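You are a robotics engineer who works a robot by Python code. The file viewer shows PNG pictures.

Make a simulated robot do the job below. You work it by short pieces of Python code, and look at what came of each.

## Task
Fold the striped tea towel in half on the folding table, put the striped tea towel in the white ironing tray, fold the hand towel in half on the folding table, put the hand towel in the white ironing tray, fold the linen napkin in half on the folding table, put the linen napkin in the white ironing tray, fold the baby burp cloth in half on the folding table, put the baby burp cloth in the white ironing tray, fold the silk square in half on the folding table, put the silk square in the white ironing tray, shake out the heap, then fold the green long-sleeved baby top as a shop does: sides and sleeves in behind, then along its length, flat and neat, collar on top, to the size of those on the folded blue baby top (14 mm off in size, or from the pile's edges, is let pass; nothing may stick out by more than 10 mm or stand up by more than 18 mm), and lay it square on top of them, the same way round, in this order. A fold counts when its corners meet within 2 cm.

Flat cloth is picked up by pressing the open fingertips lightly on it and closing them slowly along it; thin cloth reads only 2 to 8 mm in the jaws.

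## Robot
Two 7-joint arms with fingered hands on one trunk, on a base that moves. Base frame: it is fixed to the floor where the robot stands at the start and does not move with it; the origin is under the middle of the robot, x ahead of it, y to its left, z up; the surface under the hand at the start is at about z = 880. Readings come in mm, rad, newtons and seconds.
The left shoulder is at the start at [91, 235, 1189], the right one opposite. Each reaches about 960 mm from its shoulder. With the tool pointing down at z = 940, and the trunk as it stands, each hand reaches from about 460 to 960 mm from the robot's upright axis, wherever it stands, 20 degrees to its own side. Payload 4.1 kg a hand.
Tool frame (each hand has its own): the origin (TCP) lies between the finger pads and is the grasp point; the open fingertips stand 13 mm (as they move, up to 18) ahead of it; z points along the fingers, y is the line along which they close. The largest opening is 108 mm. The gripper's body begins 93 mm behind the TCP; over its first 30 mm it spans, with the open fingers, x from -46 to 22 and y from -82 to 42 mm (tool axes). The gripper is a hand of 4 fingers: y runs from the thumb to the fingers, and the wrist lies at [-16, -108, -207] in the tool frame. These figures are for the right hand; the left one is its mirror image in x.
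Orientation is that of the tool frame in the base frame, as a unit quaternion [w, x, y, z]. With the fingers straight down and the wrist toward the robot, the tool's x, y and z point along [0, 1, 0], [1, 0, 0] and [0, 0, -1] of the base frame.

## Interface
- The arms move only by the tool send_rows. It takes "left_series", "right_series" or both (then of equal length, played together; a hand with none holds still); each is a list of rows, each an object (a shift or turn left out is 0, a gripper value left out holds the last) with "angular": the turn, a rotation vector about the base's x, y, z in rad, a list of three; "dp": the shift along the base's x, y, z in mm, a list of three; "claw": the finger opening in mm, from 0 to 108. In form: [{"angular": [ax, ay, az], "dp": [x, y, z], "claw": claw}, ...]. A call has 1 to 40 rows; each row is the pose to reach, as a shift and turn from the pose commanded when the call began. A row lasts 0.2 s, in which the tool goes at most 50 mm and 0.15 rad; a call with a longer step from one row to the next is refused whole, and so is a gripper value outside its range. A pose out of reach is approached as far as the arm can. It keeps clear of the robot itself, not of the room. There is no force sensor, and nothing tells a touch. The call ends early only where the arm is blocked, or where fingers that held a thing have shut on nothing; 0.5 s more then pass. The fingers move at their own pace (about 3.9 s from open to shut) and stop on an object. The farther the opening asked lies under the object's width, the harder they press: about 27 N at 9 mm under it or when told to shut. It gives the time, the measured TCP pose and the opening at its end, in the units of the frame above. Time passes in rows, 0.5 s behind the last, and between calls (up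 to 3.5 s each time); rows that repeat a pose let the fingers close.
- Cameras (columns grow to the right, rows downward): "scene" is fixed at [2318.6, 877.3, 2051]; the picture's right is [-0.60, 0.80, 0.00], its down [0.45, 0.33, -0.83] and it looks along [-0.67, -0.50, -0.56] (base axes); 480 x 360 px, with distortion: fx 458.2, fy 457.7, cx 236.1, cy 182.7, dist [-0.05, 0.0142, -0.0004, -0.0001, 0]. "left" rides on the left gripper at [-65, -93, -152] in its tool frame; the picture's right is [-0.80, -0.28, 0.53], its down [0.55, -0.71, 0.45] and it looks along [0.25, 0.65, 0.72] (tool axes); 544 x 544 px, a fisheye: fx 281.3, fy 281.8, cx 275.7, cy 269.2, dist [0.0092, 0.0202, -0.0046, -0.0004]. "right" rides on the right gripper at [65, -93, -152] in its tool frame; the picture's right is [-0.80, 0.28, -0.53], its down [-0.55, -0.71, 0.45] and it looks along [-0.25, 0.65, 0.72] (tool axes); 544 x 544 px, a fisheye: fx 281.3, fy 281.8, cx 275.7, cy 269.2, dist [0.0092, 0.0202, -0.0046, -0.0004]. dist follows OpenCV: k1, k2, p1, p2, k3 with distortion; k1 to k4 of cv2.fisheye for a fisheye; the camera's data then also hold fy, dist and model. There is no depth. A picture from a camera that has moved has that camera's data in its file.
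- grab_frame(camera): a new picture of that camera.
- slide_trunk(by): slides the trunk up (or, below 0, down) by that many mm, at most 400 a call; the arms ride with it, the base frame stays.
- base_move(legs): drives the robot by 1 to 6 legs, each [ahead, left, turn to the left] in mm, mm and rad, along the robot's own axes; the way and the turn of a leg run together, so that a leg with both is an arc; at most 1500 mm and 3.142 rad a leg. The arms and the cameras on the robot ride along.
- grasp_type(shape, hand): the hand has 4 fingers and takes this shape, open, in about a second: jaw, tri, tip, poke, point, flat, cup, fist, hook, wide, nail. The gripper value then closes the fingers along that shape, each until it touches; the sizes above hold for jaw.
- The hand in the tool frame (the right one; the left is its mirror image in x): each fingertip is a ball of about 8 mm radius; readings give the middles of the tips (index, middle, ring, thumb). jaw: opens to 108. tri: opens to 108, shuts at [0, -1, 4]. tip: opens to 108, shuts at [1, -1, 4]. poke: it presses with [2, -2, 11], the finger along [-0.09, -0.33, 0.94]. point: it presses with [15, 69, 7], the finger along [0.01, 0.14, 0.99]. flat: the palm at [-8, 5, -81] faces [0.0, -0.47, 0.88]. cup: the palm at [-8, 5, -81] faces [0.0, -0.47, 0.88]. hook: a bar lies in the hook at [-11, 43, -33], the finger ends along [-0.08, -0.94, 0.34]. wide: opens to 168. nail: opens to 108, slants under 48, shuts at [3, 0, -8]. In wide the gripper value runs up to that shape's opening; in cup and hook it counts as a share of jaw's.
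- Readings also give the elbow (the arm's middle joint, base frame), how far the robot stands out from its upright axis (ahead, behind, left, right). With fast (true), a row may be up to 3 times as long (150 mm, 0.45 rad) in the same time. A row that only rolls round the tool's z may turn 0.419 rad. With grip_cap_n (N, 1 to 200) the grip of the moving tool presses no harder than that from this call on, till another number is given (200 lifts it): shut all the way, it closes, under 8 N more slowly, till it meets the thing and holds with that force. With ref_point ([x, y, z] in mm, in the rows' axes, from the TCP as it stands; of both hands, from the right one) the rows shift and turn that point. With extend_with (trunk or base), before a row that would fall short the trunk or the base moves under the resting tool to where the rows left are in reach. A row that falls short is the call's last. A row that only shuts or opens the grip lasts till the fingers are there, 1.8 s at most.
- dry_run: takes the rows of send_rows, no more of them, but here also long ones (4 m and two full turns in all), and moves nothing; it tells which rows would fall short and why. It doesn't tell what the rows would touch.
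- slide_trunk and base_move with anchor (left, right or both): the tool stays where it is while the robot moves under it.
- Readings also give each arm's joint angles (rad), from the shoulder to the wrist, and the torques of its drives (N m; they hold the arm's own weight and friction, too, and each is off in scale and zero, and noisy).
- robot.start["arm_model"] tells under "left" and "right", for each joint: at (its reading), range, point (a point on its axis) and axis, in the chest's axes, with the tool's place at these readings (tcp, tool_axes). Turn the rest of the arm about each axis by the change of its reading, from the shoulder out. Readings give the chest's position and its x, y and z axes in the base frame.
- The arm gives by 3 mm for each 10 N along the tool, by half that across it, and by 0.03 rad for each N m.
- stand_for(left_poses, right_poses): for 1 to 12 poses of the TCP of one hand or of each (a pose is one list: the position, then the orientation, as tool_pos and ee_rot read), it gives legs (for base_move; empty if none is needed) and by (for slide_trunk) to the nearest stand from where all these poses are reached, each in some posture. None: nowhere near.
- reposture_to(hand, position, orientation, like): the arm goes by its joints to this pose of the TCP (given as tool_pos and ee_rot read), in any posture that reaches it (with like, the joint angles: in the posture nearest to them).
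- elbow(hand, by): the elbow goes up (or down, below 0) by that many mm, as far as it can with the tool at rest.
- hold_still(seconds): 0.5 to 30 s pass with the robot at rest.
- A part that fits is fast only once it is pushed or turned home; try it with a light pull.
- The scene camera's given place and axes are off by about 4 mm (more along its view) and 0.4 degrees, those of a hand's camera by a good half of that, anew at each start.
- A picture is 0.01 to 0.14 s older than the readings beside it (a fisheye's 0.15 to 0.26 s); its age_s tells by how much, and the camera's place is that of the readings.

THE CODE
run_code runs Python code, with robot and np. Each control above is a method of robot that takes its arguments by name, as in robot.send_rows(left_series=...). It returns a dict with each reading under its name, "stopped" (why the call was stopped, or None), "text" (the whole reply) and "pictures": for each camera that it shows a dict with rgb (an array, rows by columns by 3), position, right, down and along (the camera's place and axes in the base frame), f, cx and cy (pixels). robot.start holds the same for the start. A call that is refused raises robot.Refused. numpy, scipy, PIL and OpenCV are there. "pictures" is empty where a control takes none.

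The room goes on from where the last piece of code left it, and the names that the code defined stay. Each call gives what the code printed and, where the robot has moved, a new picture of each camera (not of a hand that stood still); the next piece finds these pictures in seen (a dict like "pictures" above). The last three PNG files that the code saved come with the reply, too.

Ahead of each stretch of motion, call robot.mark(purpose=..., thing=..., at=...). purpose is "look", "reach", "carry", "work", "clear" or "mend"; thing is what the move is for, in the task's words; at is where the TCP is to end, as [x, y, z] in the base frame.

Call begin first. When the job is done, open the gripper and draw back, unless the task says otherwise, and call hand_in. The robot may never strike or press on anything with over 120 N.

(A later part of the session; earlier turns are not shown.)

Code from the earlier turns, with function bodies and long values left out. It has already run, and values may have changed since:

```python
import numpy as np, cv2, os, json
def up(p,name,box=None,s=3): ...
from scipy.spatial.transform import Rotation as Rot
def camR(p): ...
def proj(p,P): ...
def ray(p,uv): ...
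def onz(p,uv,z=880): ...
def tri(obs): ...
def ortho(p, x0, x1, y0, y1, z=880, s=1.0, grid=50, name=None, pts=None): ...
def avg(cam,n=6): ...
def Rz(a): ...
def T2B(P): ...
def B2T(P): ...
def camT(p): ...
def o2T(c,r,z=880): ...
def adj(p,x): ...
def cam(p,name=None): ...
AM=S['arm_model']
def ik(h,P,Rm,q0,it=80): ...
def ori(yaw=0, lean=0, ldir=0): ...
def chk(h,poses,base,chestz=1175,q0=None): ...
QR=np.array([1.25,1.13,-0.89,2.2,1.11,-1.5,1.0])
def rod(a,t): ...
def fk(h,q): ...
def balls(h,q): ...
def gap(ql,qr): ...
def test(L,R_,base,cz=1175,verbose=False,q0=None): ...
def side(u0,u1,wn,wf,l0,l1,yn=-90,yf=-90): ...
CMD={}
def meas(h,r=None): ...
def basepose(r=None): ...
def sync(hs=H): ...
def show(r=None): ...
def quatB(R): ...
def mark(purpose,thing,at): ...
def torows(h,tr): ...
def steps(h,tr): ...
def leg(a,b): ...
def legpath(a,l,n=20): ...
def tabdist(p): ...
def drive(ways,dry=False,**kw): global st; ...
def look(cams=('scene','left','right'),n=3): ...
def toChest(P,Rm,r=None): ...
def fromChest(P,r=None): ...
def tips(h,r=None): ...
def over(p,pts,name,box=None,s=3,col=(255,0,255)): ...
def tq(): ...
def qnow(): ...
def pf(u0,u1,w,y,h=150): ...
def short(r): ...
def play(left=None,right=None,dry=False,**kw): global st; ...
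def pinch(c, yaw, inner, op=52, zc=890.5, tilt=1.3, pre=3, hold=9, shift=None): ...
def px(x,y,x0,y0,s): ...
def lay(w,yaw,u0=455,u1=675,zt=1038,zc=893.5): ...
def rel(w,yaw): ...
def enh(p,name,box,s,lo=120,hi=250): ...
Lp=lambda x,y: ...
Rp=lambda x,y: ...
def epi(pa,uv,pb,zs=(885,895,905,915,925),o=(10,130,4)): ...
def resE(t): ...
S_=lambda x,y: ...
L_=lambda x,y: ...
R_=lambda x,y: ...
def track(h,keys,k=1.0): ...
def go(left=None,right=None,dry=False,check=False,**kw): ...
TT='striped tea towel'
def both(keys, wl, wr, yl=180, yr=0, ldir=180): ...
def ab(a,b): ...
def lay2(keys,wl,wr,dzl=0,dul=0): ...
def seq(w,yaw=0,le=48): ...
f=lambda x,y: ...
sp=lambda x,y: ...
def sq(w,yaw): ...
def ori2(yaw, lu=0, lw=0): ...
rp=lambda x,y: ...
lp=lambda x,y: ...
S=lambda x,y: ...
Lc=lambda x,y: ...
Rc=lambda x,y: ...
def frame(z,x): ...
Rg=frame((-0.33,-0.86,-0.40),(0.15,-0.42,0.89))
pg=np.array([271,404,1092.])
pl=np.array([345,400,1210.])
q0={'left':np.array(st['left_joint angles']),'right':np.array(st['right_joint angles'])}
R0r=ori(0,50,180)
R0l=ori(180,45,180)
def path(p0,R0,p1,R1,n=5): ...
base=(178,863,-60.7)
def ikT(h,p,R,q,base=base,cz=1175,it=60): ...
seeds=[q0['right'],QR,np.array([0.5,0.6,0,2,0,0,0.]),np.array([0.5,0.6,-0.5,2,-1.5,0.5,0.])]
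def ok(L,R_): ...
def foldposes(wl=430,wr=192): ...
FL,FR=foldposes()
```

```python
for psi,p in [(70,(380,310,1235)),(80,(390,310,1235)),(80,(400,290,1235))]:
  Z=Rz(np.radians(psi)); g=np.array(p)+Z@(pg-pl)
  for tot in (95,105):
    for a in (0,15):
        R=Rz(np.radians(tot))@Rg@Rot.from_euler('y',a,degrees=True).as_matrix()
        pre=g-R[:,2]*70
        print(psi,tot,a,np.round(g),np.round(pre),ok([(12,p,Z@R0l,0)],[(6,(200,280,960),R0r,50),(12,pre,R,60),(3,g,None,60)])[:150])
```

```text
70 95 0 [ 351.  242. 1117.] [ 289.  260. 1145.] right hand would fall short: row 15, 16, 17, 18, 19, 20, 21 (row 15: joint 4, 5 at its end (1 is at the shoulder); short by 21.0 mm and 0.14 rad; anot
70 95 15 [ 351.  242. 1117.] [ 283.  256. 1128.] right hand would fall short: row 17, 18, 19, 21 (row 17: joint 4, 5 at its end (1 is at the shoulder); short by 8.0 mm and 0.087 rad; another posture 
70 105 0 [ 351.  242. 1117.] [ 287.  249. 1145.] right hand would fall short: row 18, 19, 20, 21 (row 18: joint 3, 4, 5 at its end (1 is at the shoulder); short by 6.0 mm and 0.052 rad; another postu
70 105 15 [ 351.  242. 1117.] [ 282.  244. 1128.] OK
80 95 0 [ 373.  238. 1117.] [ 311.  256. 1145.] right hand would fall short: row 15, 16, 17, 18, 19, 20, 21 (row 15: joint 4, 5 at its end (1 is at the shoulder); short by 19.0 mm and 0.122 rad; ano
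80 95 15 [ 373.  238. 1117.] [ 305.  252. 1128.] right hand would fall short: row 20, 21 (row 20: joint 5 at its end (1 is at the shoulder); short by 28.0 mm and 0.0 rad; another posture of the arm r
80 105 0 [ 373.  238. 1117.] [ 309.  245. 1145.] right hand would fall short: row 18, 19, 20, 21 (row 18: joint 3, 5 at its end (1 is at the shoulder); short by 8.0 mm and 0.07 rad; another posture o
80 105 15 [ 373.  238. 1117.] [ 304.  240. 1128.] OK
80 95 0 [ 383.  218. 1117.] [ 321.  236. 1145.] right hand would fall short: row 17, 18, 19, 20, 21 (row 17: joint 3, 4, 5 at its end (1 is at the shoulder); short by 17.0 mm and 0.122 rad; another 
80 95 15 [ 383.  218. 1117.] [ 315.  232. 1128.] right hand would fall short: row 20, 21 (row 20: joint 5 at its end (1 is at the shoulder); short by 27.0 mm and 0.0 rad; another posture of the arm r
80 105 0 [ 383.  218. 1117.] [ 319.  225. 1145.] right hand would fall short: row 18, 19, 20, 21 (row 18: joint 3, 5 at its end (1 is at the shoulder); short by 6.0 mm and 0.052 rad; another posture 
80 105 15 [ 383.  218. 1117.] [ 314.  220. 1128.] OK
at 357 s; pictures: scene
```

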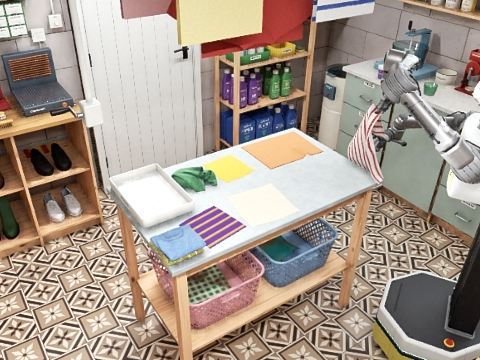

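```python
FR2=[(p,FL[i][1]) for i,(p,R) in enumerate(FR)]
qq=dict(q0); qq['right']=np.array([0.8,1.0,-0.5,1.6,2.14,-1.2,-2.44])
print(test(FL,FR2,base,q0=qq,verbose=True))
qq['right']=np.array([0.8,1.0,-0.5,1.6,-1,1.2,0.7])
print(test(FL,FR2,base,q0=qq))
for psi,p in [(50,(370,330,1230)),(65,(370,320,1230))]:
  Z=Rz(np.radians(psi)); g=np.array(p)+Z@(pg-pl)
  for tot in (65,80):
    for a in (0,):
        R=Rz(np.radians(tot))@Rg@Rot.from_euler('y',a,degrees=True).as_matrix()@Rz(np.pi)
        pre=g-R[:,2]*70
        Lk=[(12,p,Z@R0l,0),(9,None,None,0)]+[(6,*FL[0],0)]+[(3,*f,0) for f in FL[1:]]
        Rk=[(6,(200,280,960),R0r,50),(12,pre,R,60),(3,g,None,60)]+[(6,*FR2[0],0)]+[(3,*f,0) for f in FR2[1:]]
        print(psi,tot,a,np.round(g),np.round(pre),ok(Lk[:2],Rk[:3])[:150],'|',ok(Lk,Rk))
```

```text
left [ 270  430 1230] 0 0.61 [ 1.98  0.57 -1.05  1.75  2.26 -1.33 -0.36] [ 425.  255. 1383.]
   right [ 270  192 1230] 30 0.02 [ 2.01  0.95 -1.53  1.47  2.05 -1.99 -2.98] [ 376. -386. 1402.]
   left [ 330  430 1230] 0 0.59 [ 1.91  0.67 -1.02  1.77  2.27 -1.39 -0.44] [ 425.  299. 1370.]
   right [ 330  192 1230] 32 0.02 [ 2.01  0.79 -1.52  1.29  2.03 -1.99 -2.98] [ 402. -330. 1398.]
   left [ 450  430 1130] 0 0.61 [ 1.67  0.86 -1.08  1.9   2.18 -1.37 -0.64] [ 422.  391. 1300.]
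   right [ 450  192 1130] 17 0.02 [ 1.86  0.45 -1.46  0.98  1.86 -1.99 -2.98] [ 452. -223. 1320.]
   left [ 530  430 1060] 0 0.62 [ 1.52  0.95 -1.12  1.89  2.11 -1.38 -0.82] [ 408.  436. 1255.]
   right [ 530  192 1060] 15 0.02 [ 1.78  0.15 -1.41  0.57  1.66 -1.99 -2.98] [ 451. -121. 1255.]
   left [ 480  430 1075] 0 0.56 [ 1.61  0.88 -1.15  1.96  2.06 -1.36 -0.66] [ 423.  402. 1277.]
   right [ 480  192 1075] 9 0.02 [ 1.74  0.42 -1.35  1.01  1.72 -1.99 -2.98] [ 464. -224. 1275.]
   left [285 430 901] 0 0.6 [ 1.69  0.23 -1.55  1.92  1.57 -1.29 -0.08] [ 464.  163. 1229.]
   right [285 192 901] 5 0.02 [ 1.39  1.13 -1.51  1.94  1.57 -1.26 -2.98] [ 363. -498. 1226.]
   left [270 430 890] 0 0.41 [ 1.79  0.01 -1.64  1.76  1.61 -1.45 -0.02] [ 436.   77. 1235.]
   right [270 192 890] 7 0.02 [ 1.53  1.27 -1.87  2.04  1.56 -0.71 -2.98] [ 327. -524. 1268.]
(114, np.float64(0.02), 65)
(87, np.float64(0.02), 29)
50 65 0 [ 319.  276. 1112.] [ 275.  322. 1140.] right hand would fall short: row 18 (row 18: joint 3, 5 at its end (1 is at the shoulder); short by 8.0 mm and 0.14 rad; another posture of the arm re | right hand would fall short: row 14, 15, 16, 17, 18, 19, 20, 21 (row 14: joint 3, 5 at its end (1 is at the shoulder); short by 18.0 mm and 2.688 rad; another posture of the arm reaches the last pose; with extend_with the robot lo
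50 80 0 [ 319.  276. 1112.] [ 264.  309. 1140.] OK | right hand would fall short: row 14, 15, 16, 17, 18, 19, 20, 21, 22, 23 (row 14: joint 6, 7 at its end (1 is at the shoulder); short by 24.0 mm and 0.454 rad; another posture of the arm reaches the last pose; with extend_with the 
65 65 0 [ 335.  255. 1112.] [ 290.  301. 1140.] right hand would fall short: row 18 (row 18: joint 4 at its end (1 is at the shoulder); short by 5.0 mm and 0.07 rad; another posture of the arm reach | right hand would fall short: row 14, 15, 16, 17, 18, 19, 20, 21 (row 14: joint 3, 5 at its end (1 is at the shoulder); short by 18.0 mm and 2.67 rad; another posture of the arm reaches the last pose; with extend_with the robot loo
65 80 0 [ 335.  255. 1112.] [ 280.  288. 1140.] OK | right hand would fall short: row 14, 15, 16, 17, 18, 19, 20, 21, 22, 23 (row 14: joint 6, 7 at its end (1 is at the shoulder); short by 24.0 mm and 0.471 rad; another posture of the arm reaches the last pose; with extend_with the
at 357 s; pictures: scene
```

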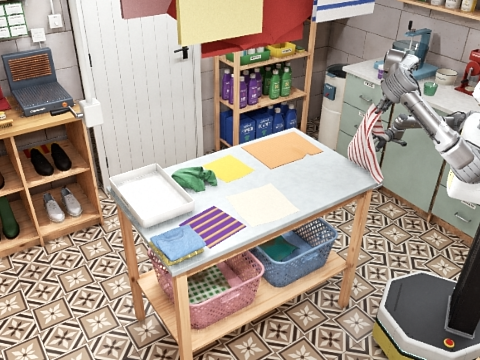

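```python
psi=80; p=(390,310,1235); Z=Rz(np.radians(psi)); g=np.array(p)+Z@(pg-pl)
R=Rz(np.radians(108))@Rg@Rot.from_euler('y',15,degrees=True).as_matrix(); pre=g-R[:,2]*95
print(g,pre,np.round(R,2))
Lk=[(14,p,Z@R0l,0)]; Rk=[(5,(205,275,965),R0r,45),(13,pre,R,60),(2,None,None,60)]
print(ok(Lk,Rk+[(3,g,None,60)]))
print(ok(Lk+[(9,None,None,0),(10,*FL[0],0)],Rk+[(3,g,None,60),(10,*FR[0],0)]))
mark('mend',TT,pre)
r=go(Lk,Rk,check=True)
```

```text
[ 373.21080384  237.81881899 1117.        ] [ 279.42732908  235.52985602 1131.98067123] [[ 0.15  0.07  0.99]
 [ 0.27 -0.96  0.02]
 [ 0.95  0.27 -0.16]]
OK
OK
t 361.8 stopped None base [177.8 863.3 -60.7] chest z 1174.2
  left [ 389.6  308.9 1234.9] off cmd [-0.4 -1.1 -0.1] rot 0.007 open 0.0 q [ 2.2   0.24 -1.62  0.81  2.33 -1.82  0.31]
  right [ 278.8  234.7 1131.7] off cmd [-0.6 -0.8 -0.3] rot 0.004 open 58.8 q [ 0.99  1.6  -1.02  2.39  2.87  0.6   0.03]
at 362 s; pictures: scene, right, left
```

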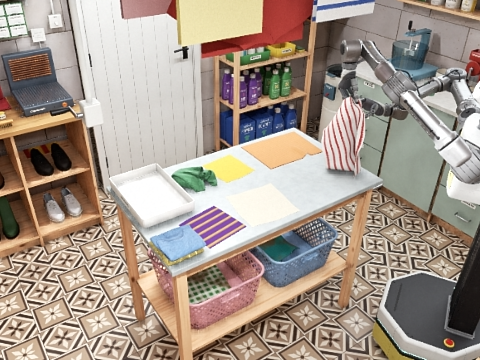

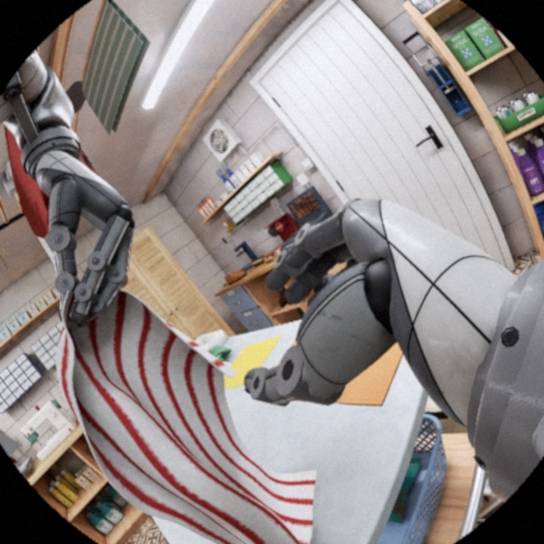

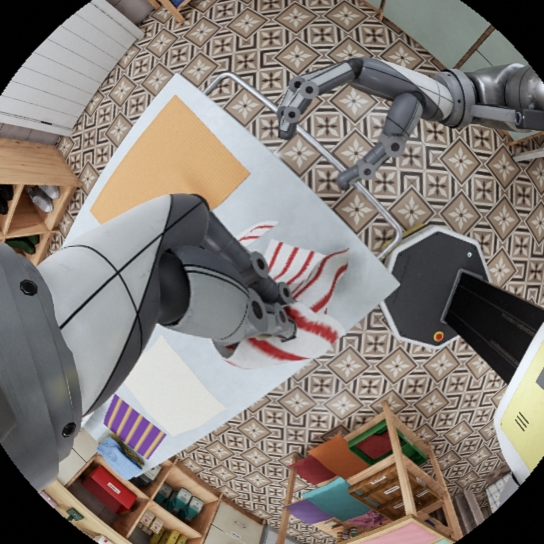

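```python
P=look(['scene','left','right'],3)
up(P['scene'],'s.png',(310,70,400,180),9); up(P['left'],'l.png',(200,170,340,310),7); up(P['right'],'r.png',(110,260,290,440),5.5)
```

```text
at 364 s; pictures: s.png, l.png, r.png
```

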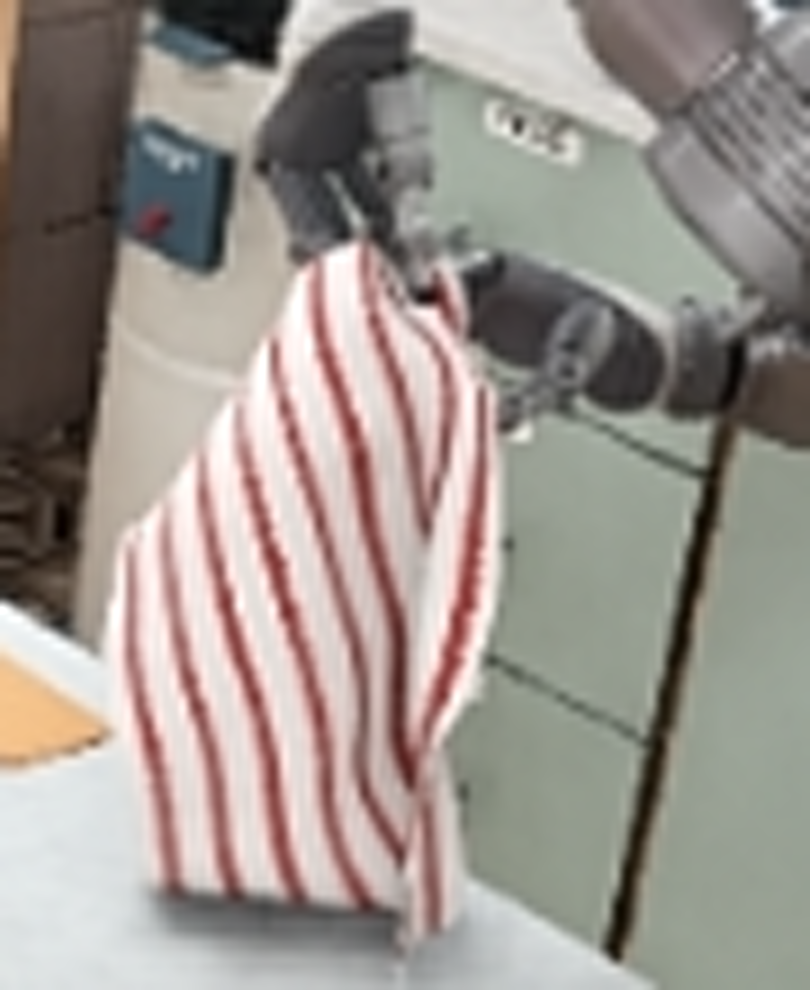

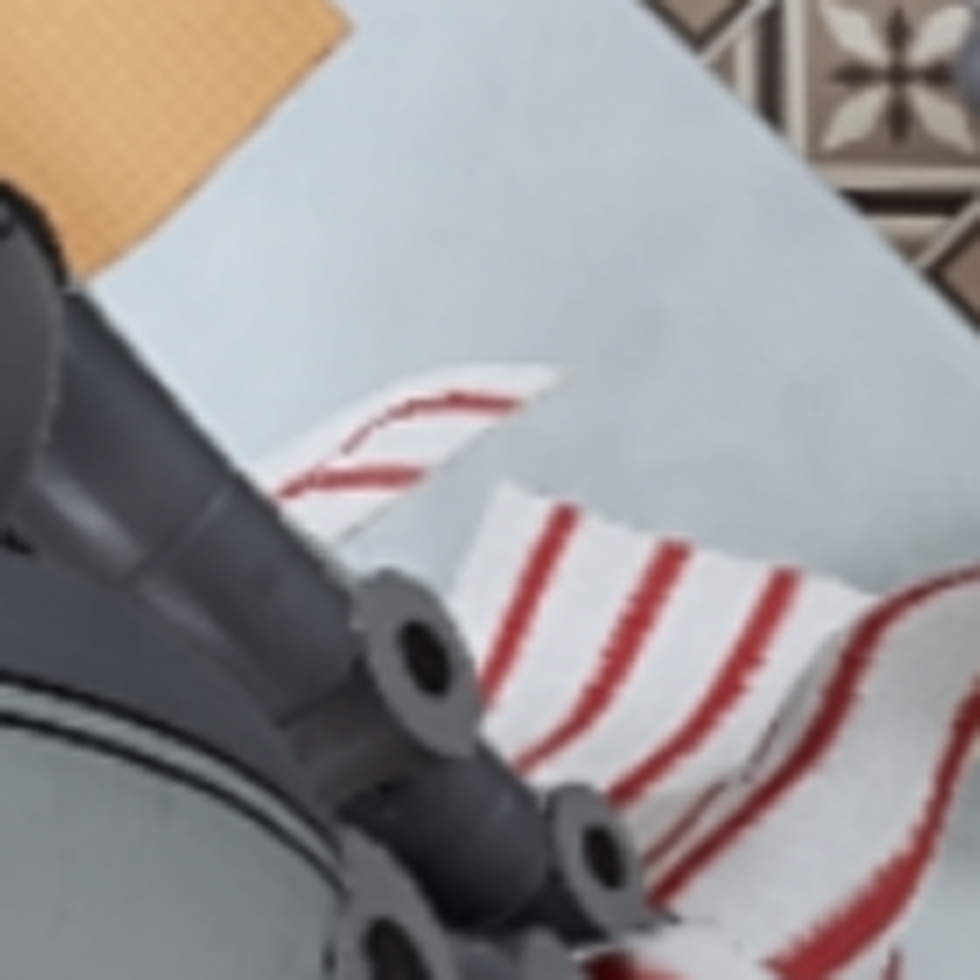

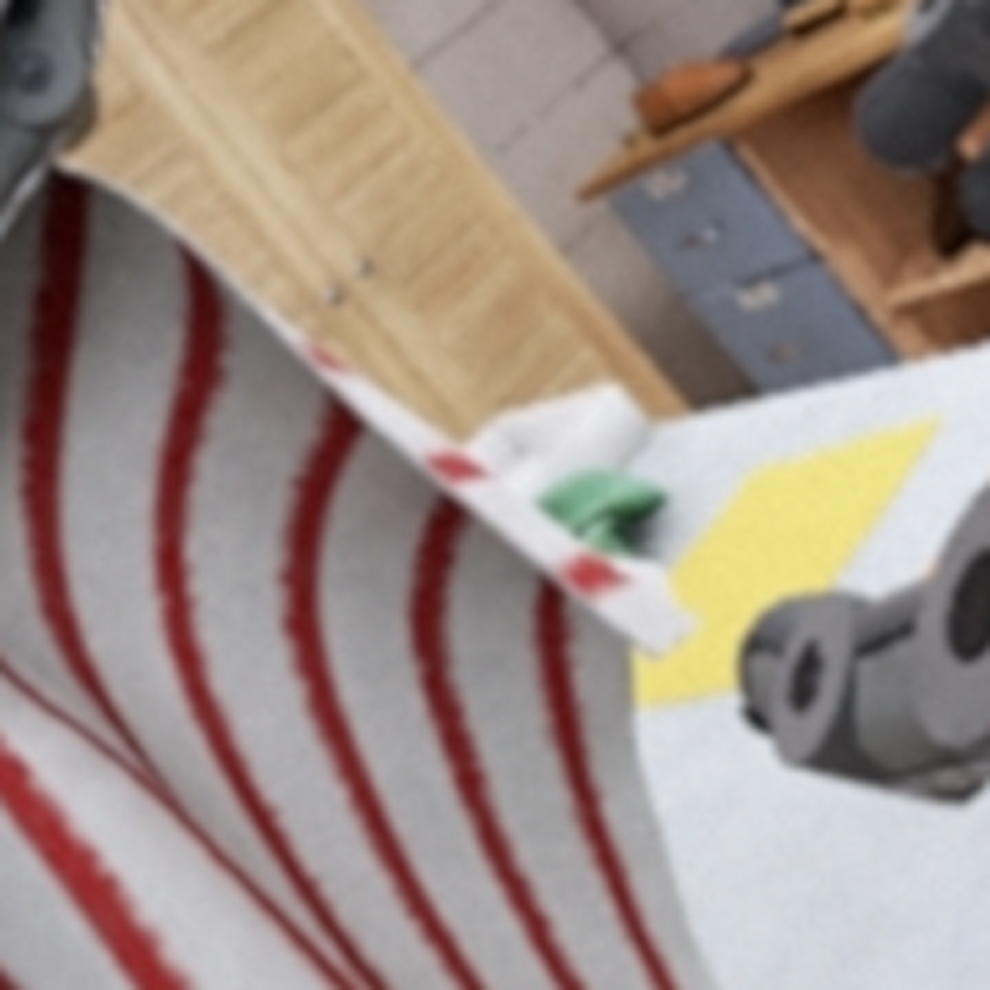

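```python
Lc=lambda x,y:(P['left'],px(x,y,200,170,7)); Rc=lambda x,y:(P['right'],px(x,y,110,260,5.5))
c0=tri([Lc(566,368),Rc(652,658)]);print('corner',c0)
e1=tri([Lc(520,405),Rc(567,577)]);print('stripe9 end',e1)
e2=tri([Lc(424,474),Rc(433,463)]);print('stripe8 end',e2)
print(tri([Lc(470,402),Rc(620,575)]),tri([Lc(440,404),Rc(620,575)]),tri([Lc(480,366),Rc(695,625)]))
print(np.round(tips('right')),np.round(CMD['right'][1],2))
```

```text
corner (array([ 357.77302183,  251.06259941, 1100.83452521]), [2.3, 2.3])
stripe9 end (array([ 363.97313814,  250.79957014, 1118.830336  ]), [1.4, 1.4])
stripe8 end (array([ 375.88674969,  250.47458148, 1145.40942132]), [1.4, 1.4])
(array([ 370.01739257,  242.66840002, 1110.12136614]), [0.0, 0.0]) (array([ 374.10426447,  240.09567233, 1108.63647812]), [0.9, 0.9]) (array([ 367.69048261,  238.77815511, 1094.55073937]), [1.0, 1.0])
[[ 287.  202. 1151.]
 [ 284.  196. 1132.]
 [ 277.  190. 1116.]
 [ 279.  269. 1118.]] [[ 0.15  0.07  0.99]
 [ 0.27 -0.96  0.02]
 [ 0.95  0.27 -0.16]]
at 364 s; pictures: none, as the robot has not moved
```

```python
g=np.array([376,241,1110.])
mark('reach',TT,g)
r=go(None,[(6,g,None,48),(1,None,None,0),(3,None,None,0)],check=True)
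P=look(['scene','left','right'],2)
up(P['left'],'l.png',(170,140,370,340),5); up(P['right'],'r.png',(140,230,380,470),4)
```

```text
t 368.8 stopped None base [177.9 863.4 -60.7] chest z 1175.1
  left [ 389.5  309.  1234.9] off cmd [-0.5 -1.  -0.1] rot 0.007 open 0.0 q [ 2.2   0.24 -1.62  0.81  2.33 -1.82  0.32]
  right [ 375.2  240.4 1109.7] off cmd [-0.8 -0.6 -0.3] rot 0.004 open 0.0 q [ 1.31  1.32 -1.36  2.31  2.86  0.82  0.01]
at 369 s; pictures: scene, right, l.png, r.png
```

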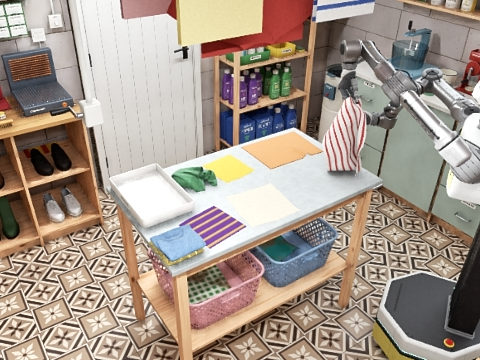

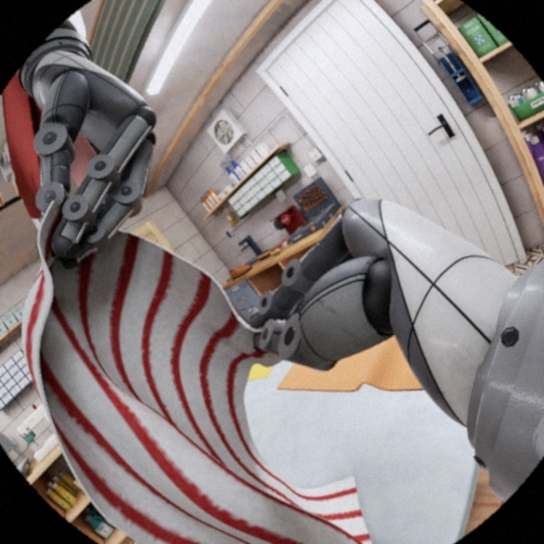

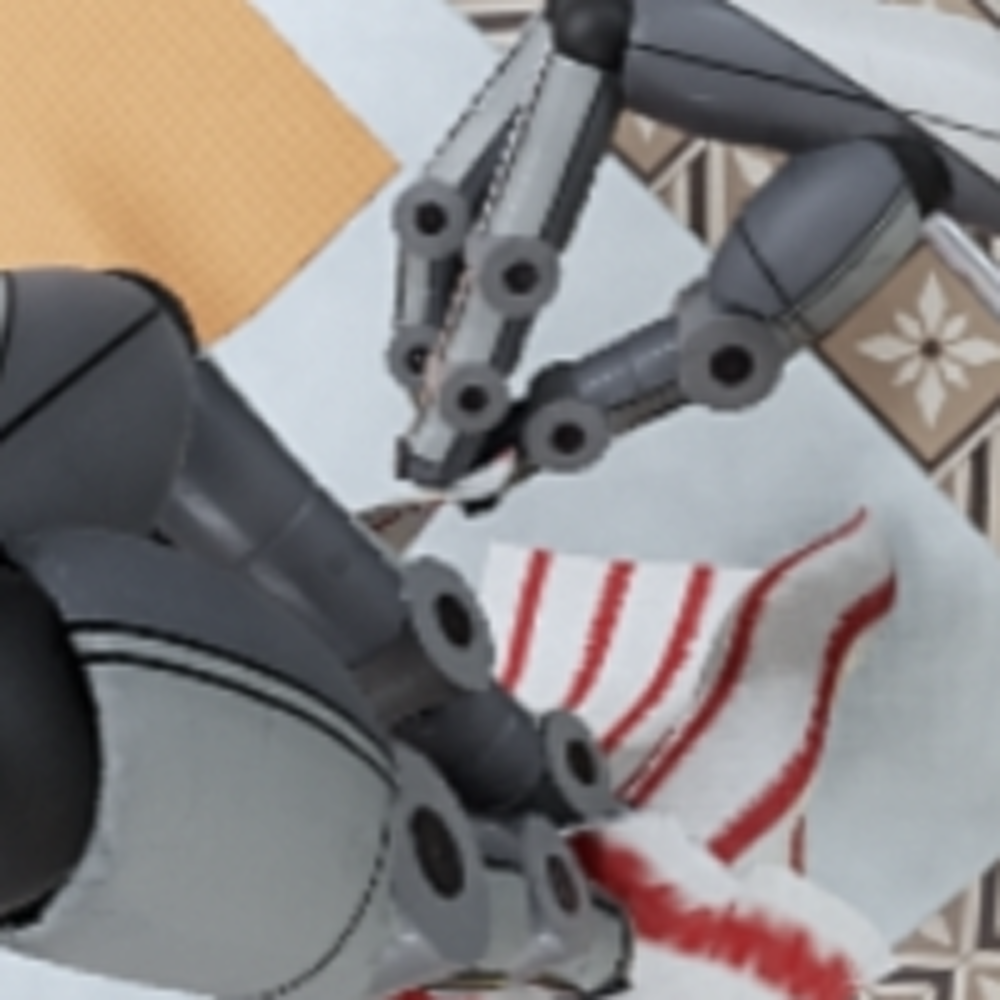

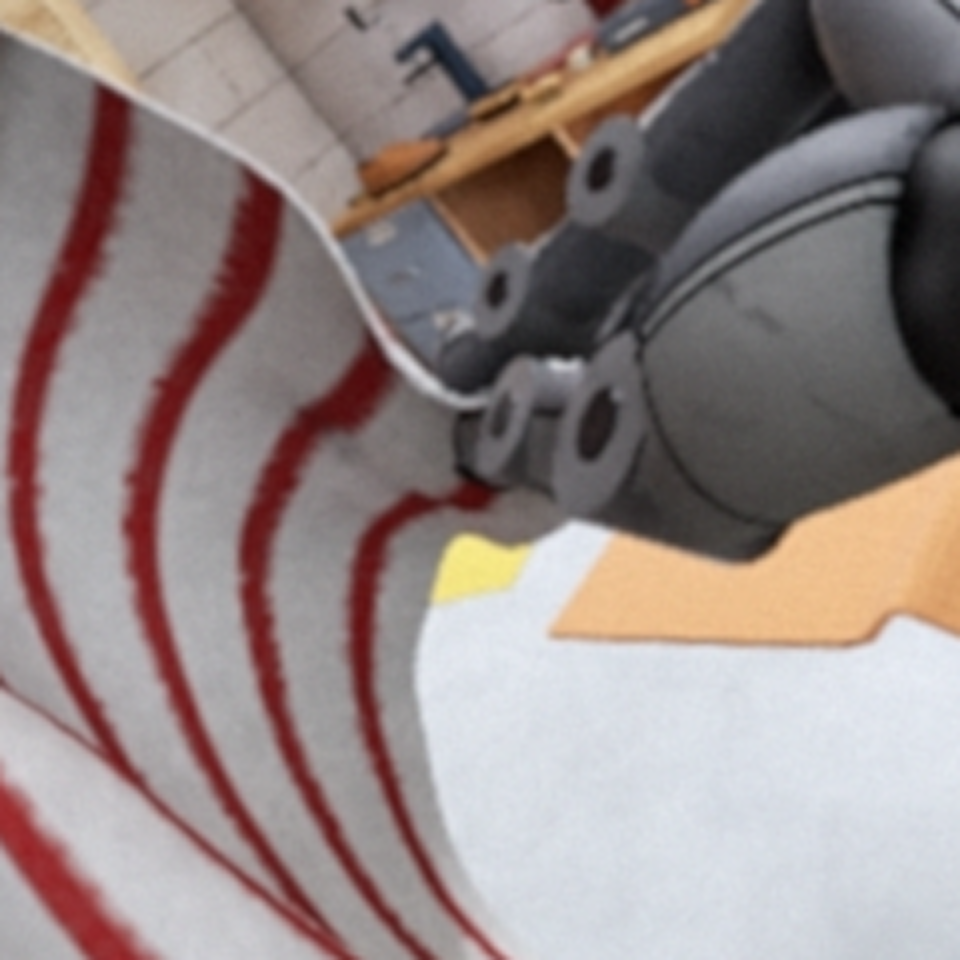

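```python
WL,WR=428,206
Lk=[(16,(268,WL,1280),ori(180,10,180),0),(2,None,None,0)]
Rk=[(16,(268,WR,1280),ori(0,10,180),0),(2,None,None,0)]
print(ok(Lk,Rk))
mark('mend',TT,(268,WR,1280))
r=go(Lk,Rk,check=True)
```

```text
OK
t 373.4 stopped None base [177.9 863.4 -60.7] chest z 1175.0
  left [ 267.9  426.9 1279.2] off cmd [-0.1 -1.1 -0.8] rot 0.004 open 0.0 q [ 2.13  0.6  -1.12  1.64  2.41 -1.35 -0.46]
  right [ 266.7  205.5 1280.9] off cmd [-1.3 -0.5  0.9] rot 0.006 open 0.0 q [ 2.06  1.42 -1.55  1.7   2.39 -1.04 -0.38]
at 374 s; pictures: scene, right, left
```

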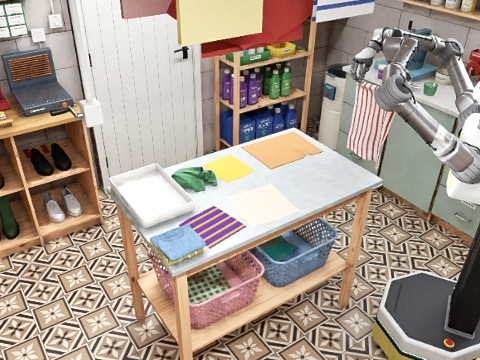

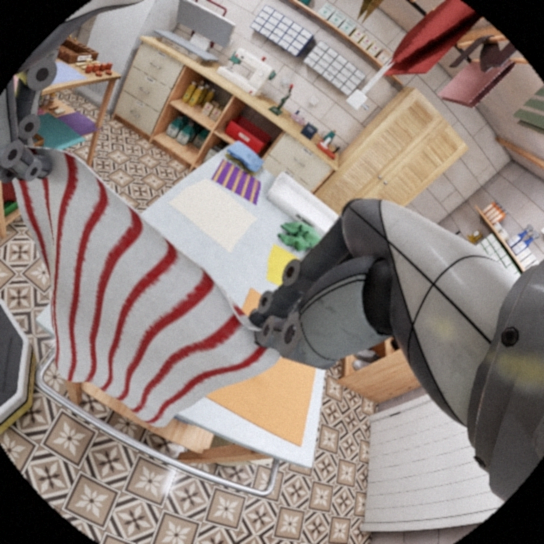

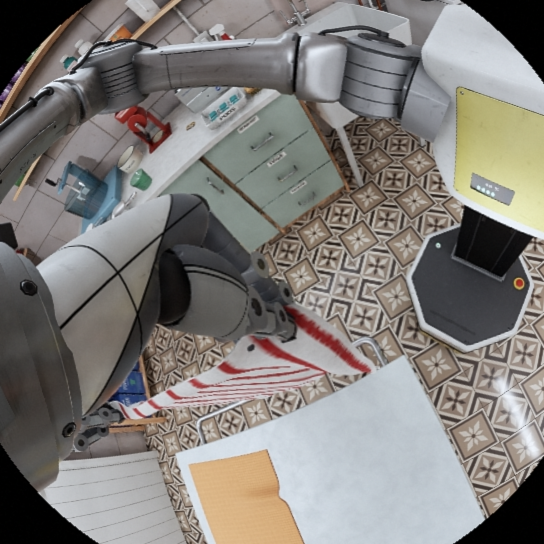

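```python
P=look(['scene','left','right'],3)
up(P['scene'],'s.png',(335,60,425,190),8); up(P['left'],'l.png',(90,290,410,450),3.3); up(P['right'],'r.png',(0,120,320,450),3)
```

```text
at 375 s; pictures: s.png, l.png, r.png
```

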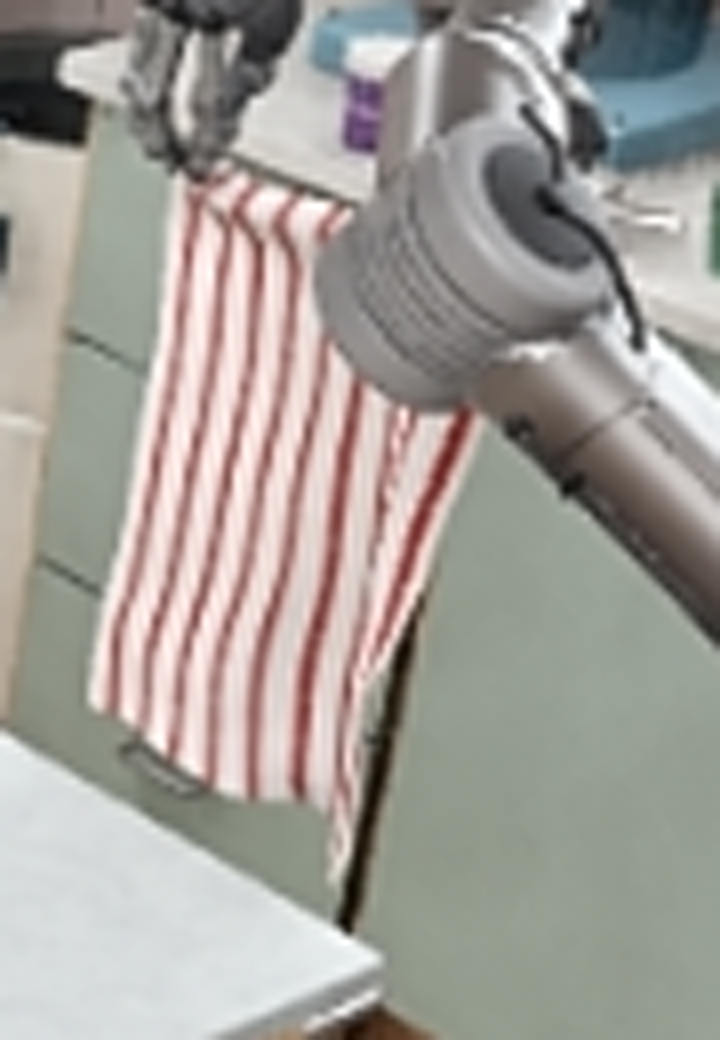

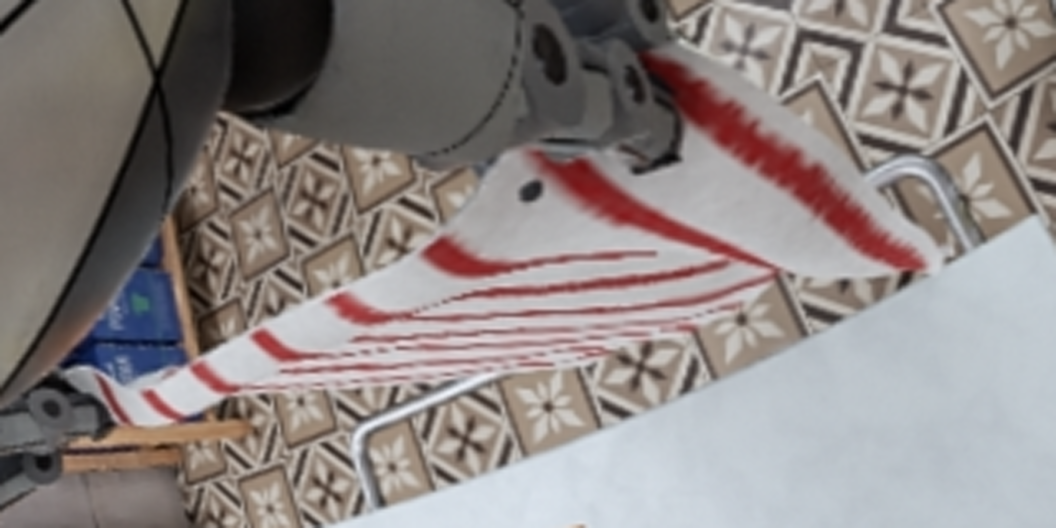

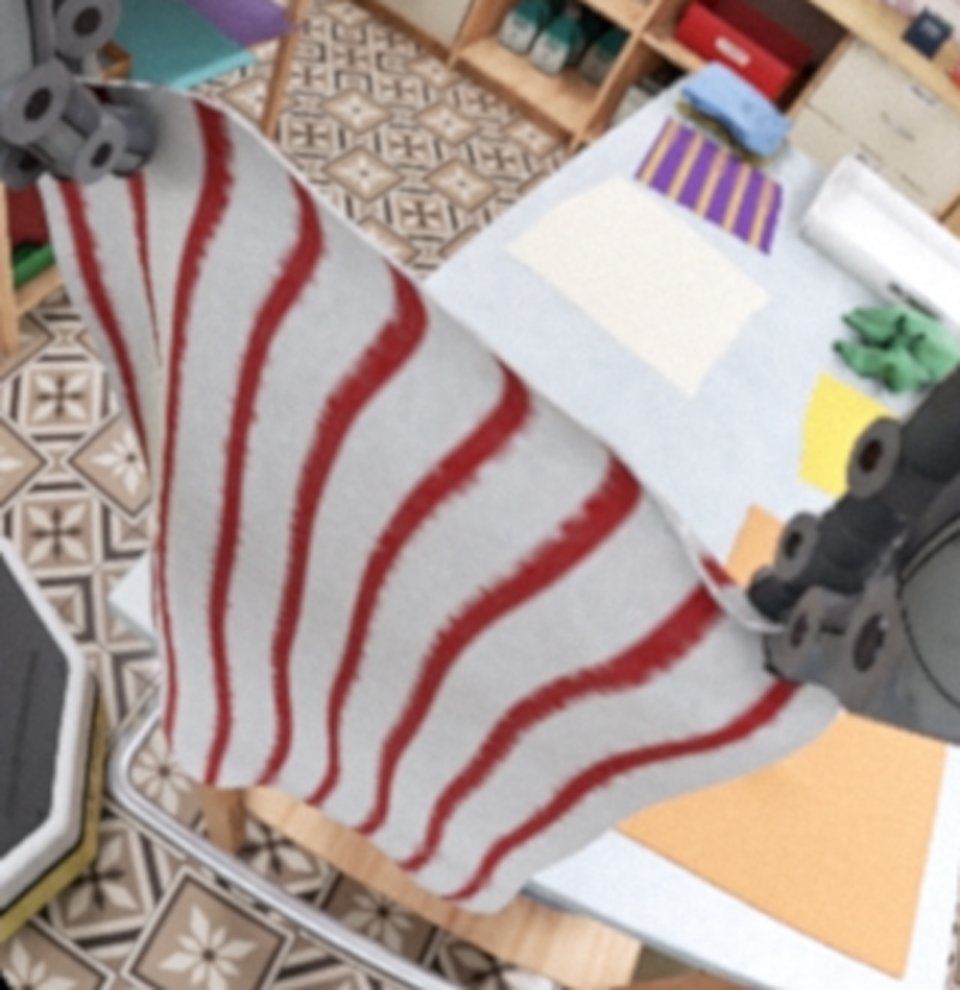

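```python
S=lambda x,y:(P['scene'],px(x,y,335,60,8)); Lc=lambda x,y:(P['left'],px(x,y,90,290,3.3)); Rc=lambda x,y:(P['right'],px(x,y,0,120,3))
for n,a,b in [('cR',(92,706),(497,912)),(9,(108,712),(455,897)),(8,(143,732),(412,867)),(7,(175,755),(368,832)),(6,(210,782),(317,802)),(5,(252,797),(267,783)),(4,(300,797),(210,783)),(3,(340,812),(168,745))]:
    X,e=tri([S(*a),Rc(*b)]); print(n,np.round(X),e)
print('cL',np.round(onz(P['scene'],px(337,885,335,60,8),905)))
for n,a,b in [(4,(335,300),(300,180)),(5,(262,335),(392,265)),(6,(200,365),(498,360)),(7,(148,392),(612,452)),(3,(445,237),(200,100))]:
    X,e=tri([Lc(*a),Rc(*b)]); print('top',n,np.round(X),e)
```

```text
cR [261. 181. 904.] [9.4, 9.4]
9 [260. 202. 906.] [3.3, 3.3]
8 [263. 233. 907.] [4.7, 4.7]
7 [268. 264. 907.] [5.1, 5.1]
6 [269. 297. 903.] [4.0, 4.0]
5 [262. 327. 904.] [3.4, 3.4]
4 [244. 351. 909.] [1.0, 1.0]
3 [246. 383. 915.] [2.1, 2.1]
cL [299. 431. 905.]
top 4 [ 276.  352. 1295.] [0.2, 0.2]
top 5 [ 274.  323. 1292.] [0.3, 0.3]
top 6 [ 272.  293. 1289.] [0.4, 0.4]
top 7 [ 271.  263. 1287.] [0.4, 0.4]
top 3 [ 276.  386. 1296.] [0.6, 0.6]
at 375 s; pictures: none, as the robot has not moved
```

```python
def both(seq,wl,wr):
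    # seq: (n,u,z,dw,lean)
    return [(n,(u,wl+dw,z),ori(180,l,180),0) for n,u,z,dw,l in seq],[(n,(u,wr+dw,z),ori(0,l,180),0) for n,u,z,dw,l in seq]
Lk,Rk=both([(4,268,1212,0,10),(6,365,1207,-14,10),(5,440,1150,-18,10),(6,525,1072,-18,10),(2,525,1072,-18,10)],429,205)
mark('work',TT,(525,187,1072))
r=go(Lk,Rk,check=True)
P=look(['scene','left','right'],3)
up(P['scene'],'s.png',(290,90,410,210),8); up(P['left'],'l.png',None,2); up(P['right'],'r.png',None,2)
```

```text
t 380.6 stopped None base [177.9 863.4 -60.7] chest z 1175.0
  left [ 525.8  410.2 1071.9] off cmd [ 0.8 -0.8 -0.1] rot 0.005 open 0.0 q [ 1.67  0.96 -1.28  1.82  2.2  -1.3  -0.9 ]
  right [ 525.8  187.5 1072.3] off cmd [0.8 0.5 0.3] rot 0.007 open 0.0 q [ 1.82  0.8  -1.67  1.45  2.15 -0.57 -0.26]
at 381 s; pictures: scene, right, left, s.png, l.png, r.png
```

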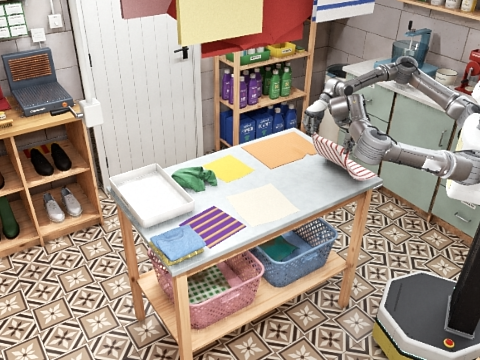

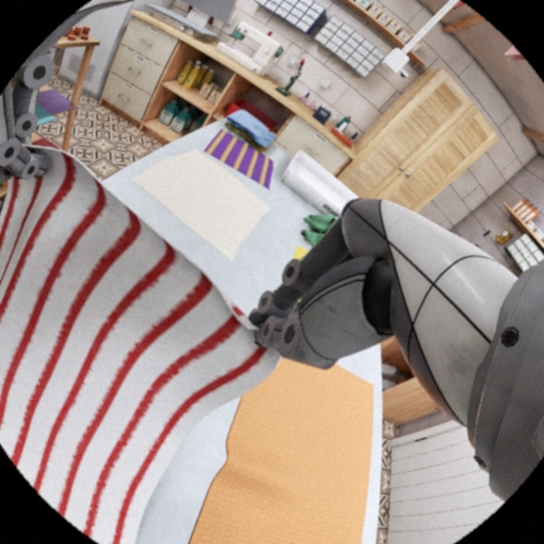

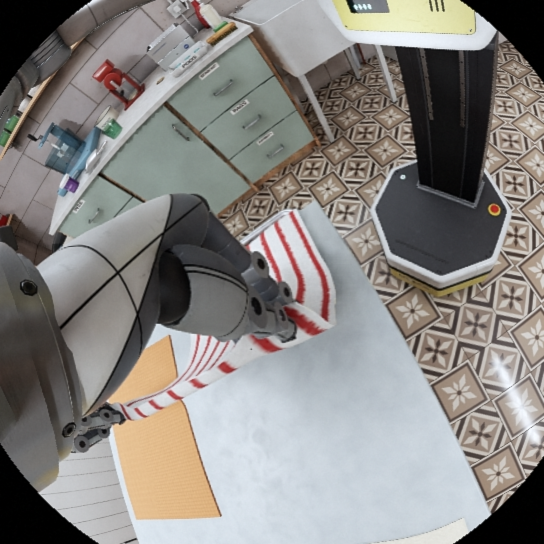

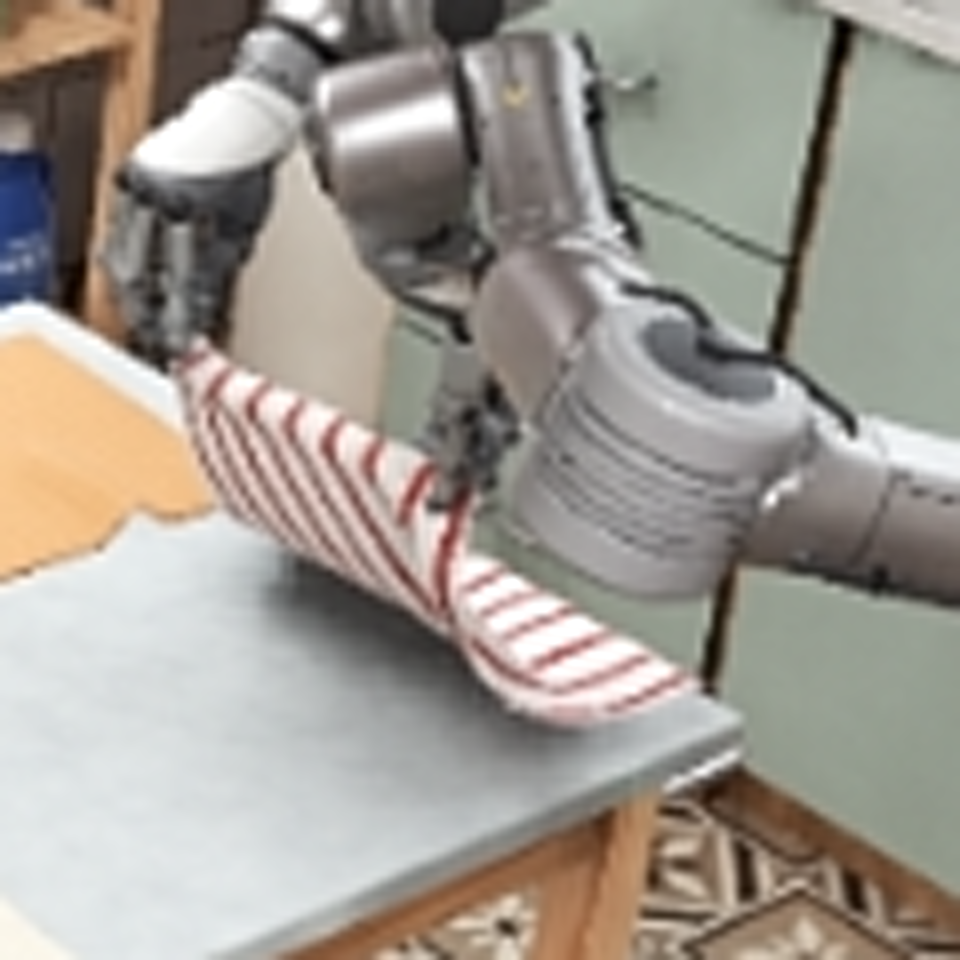

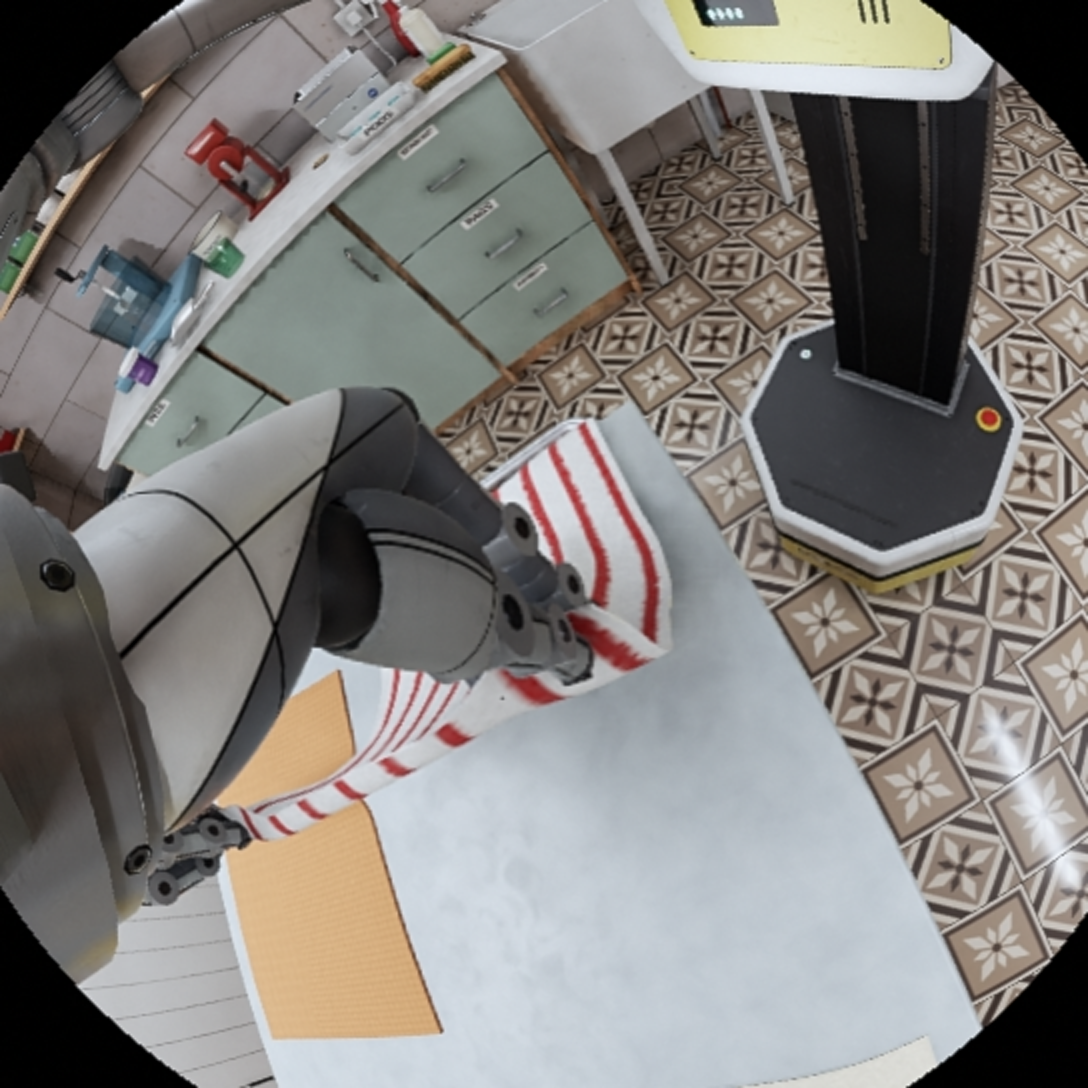

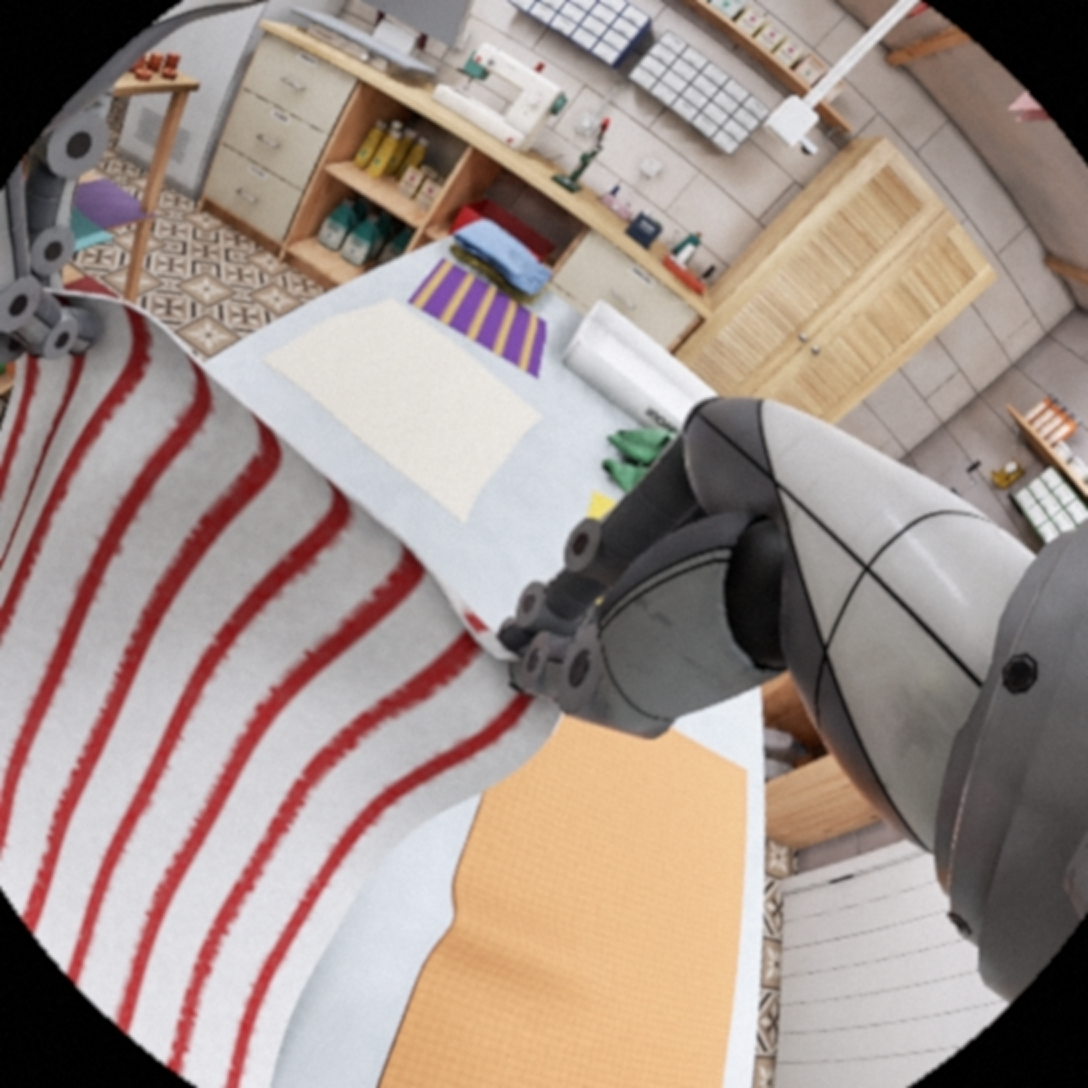

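```python
up(P['left'],'l.png',(225,180,345,300),8)
ortho(P['left'],230,560,100,500,883,2.4,50,'o.png'); ortho(P['scene'],230,560,100,500,883,2.4,50,'s.png')
```

```text
at 381 s; pictures: l.png, o.png, s.png
```

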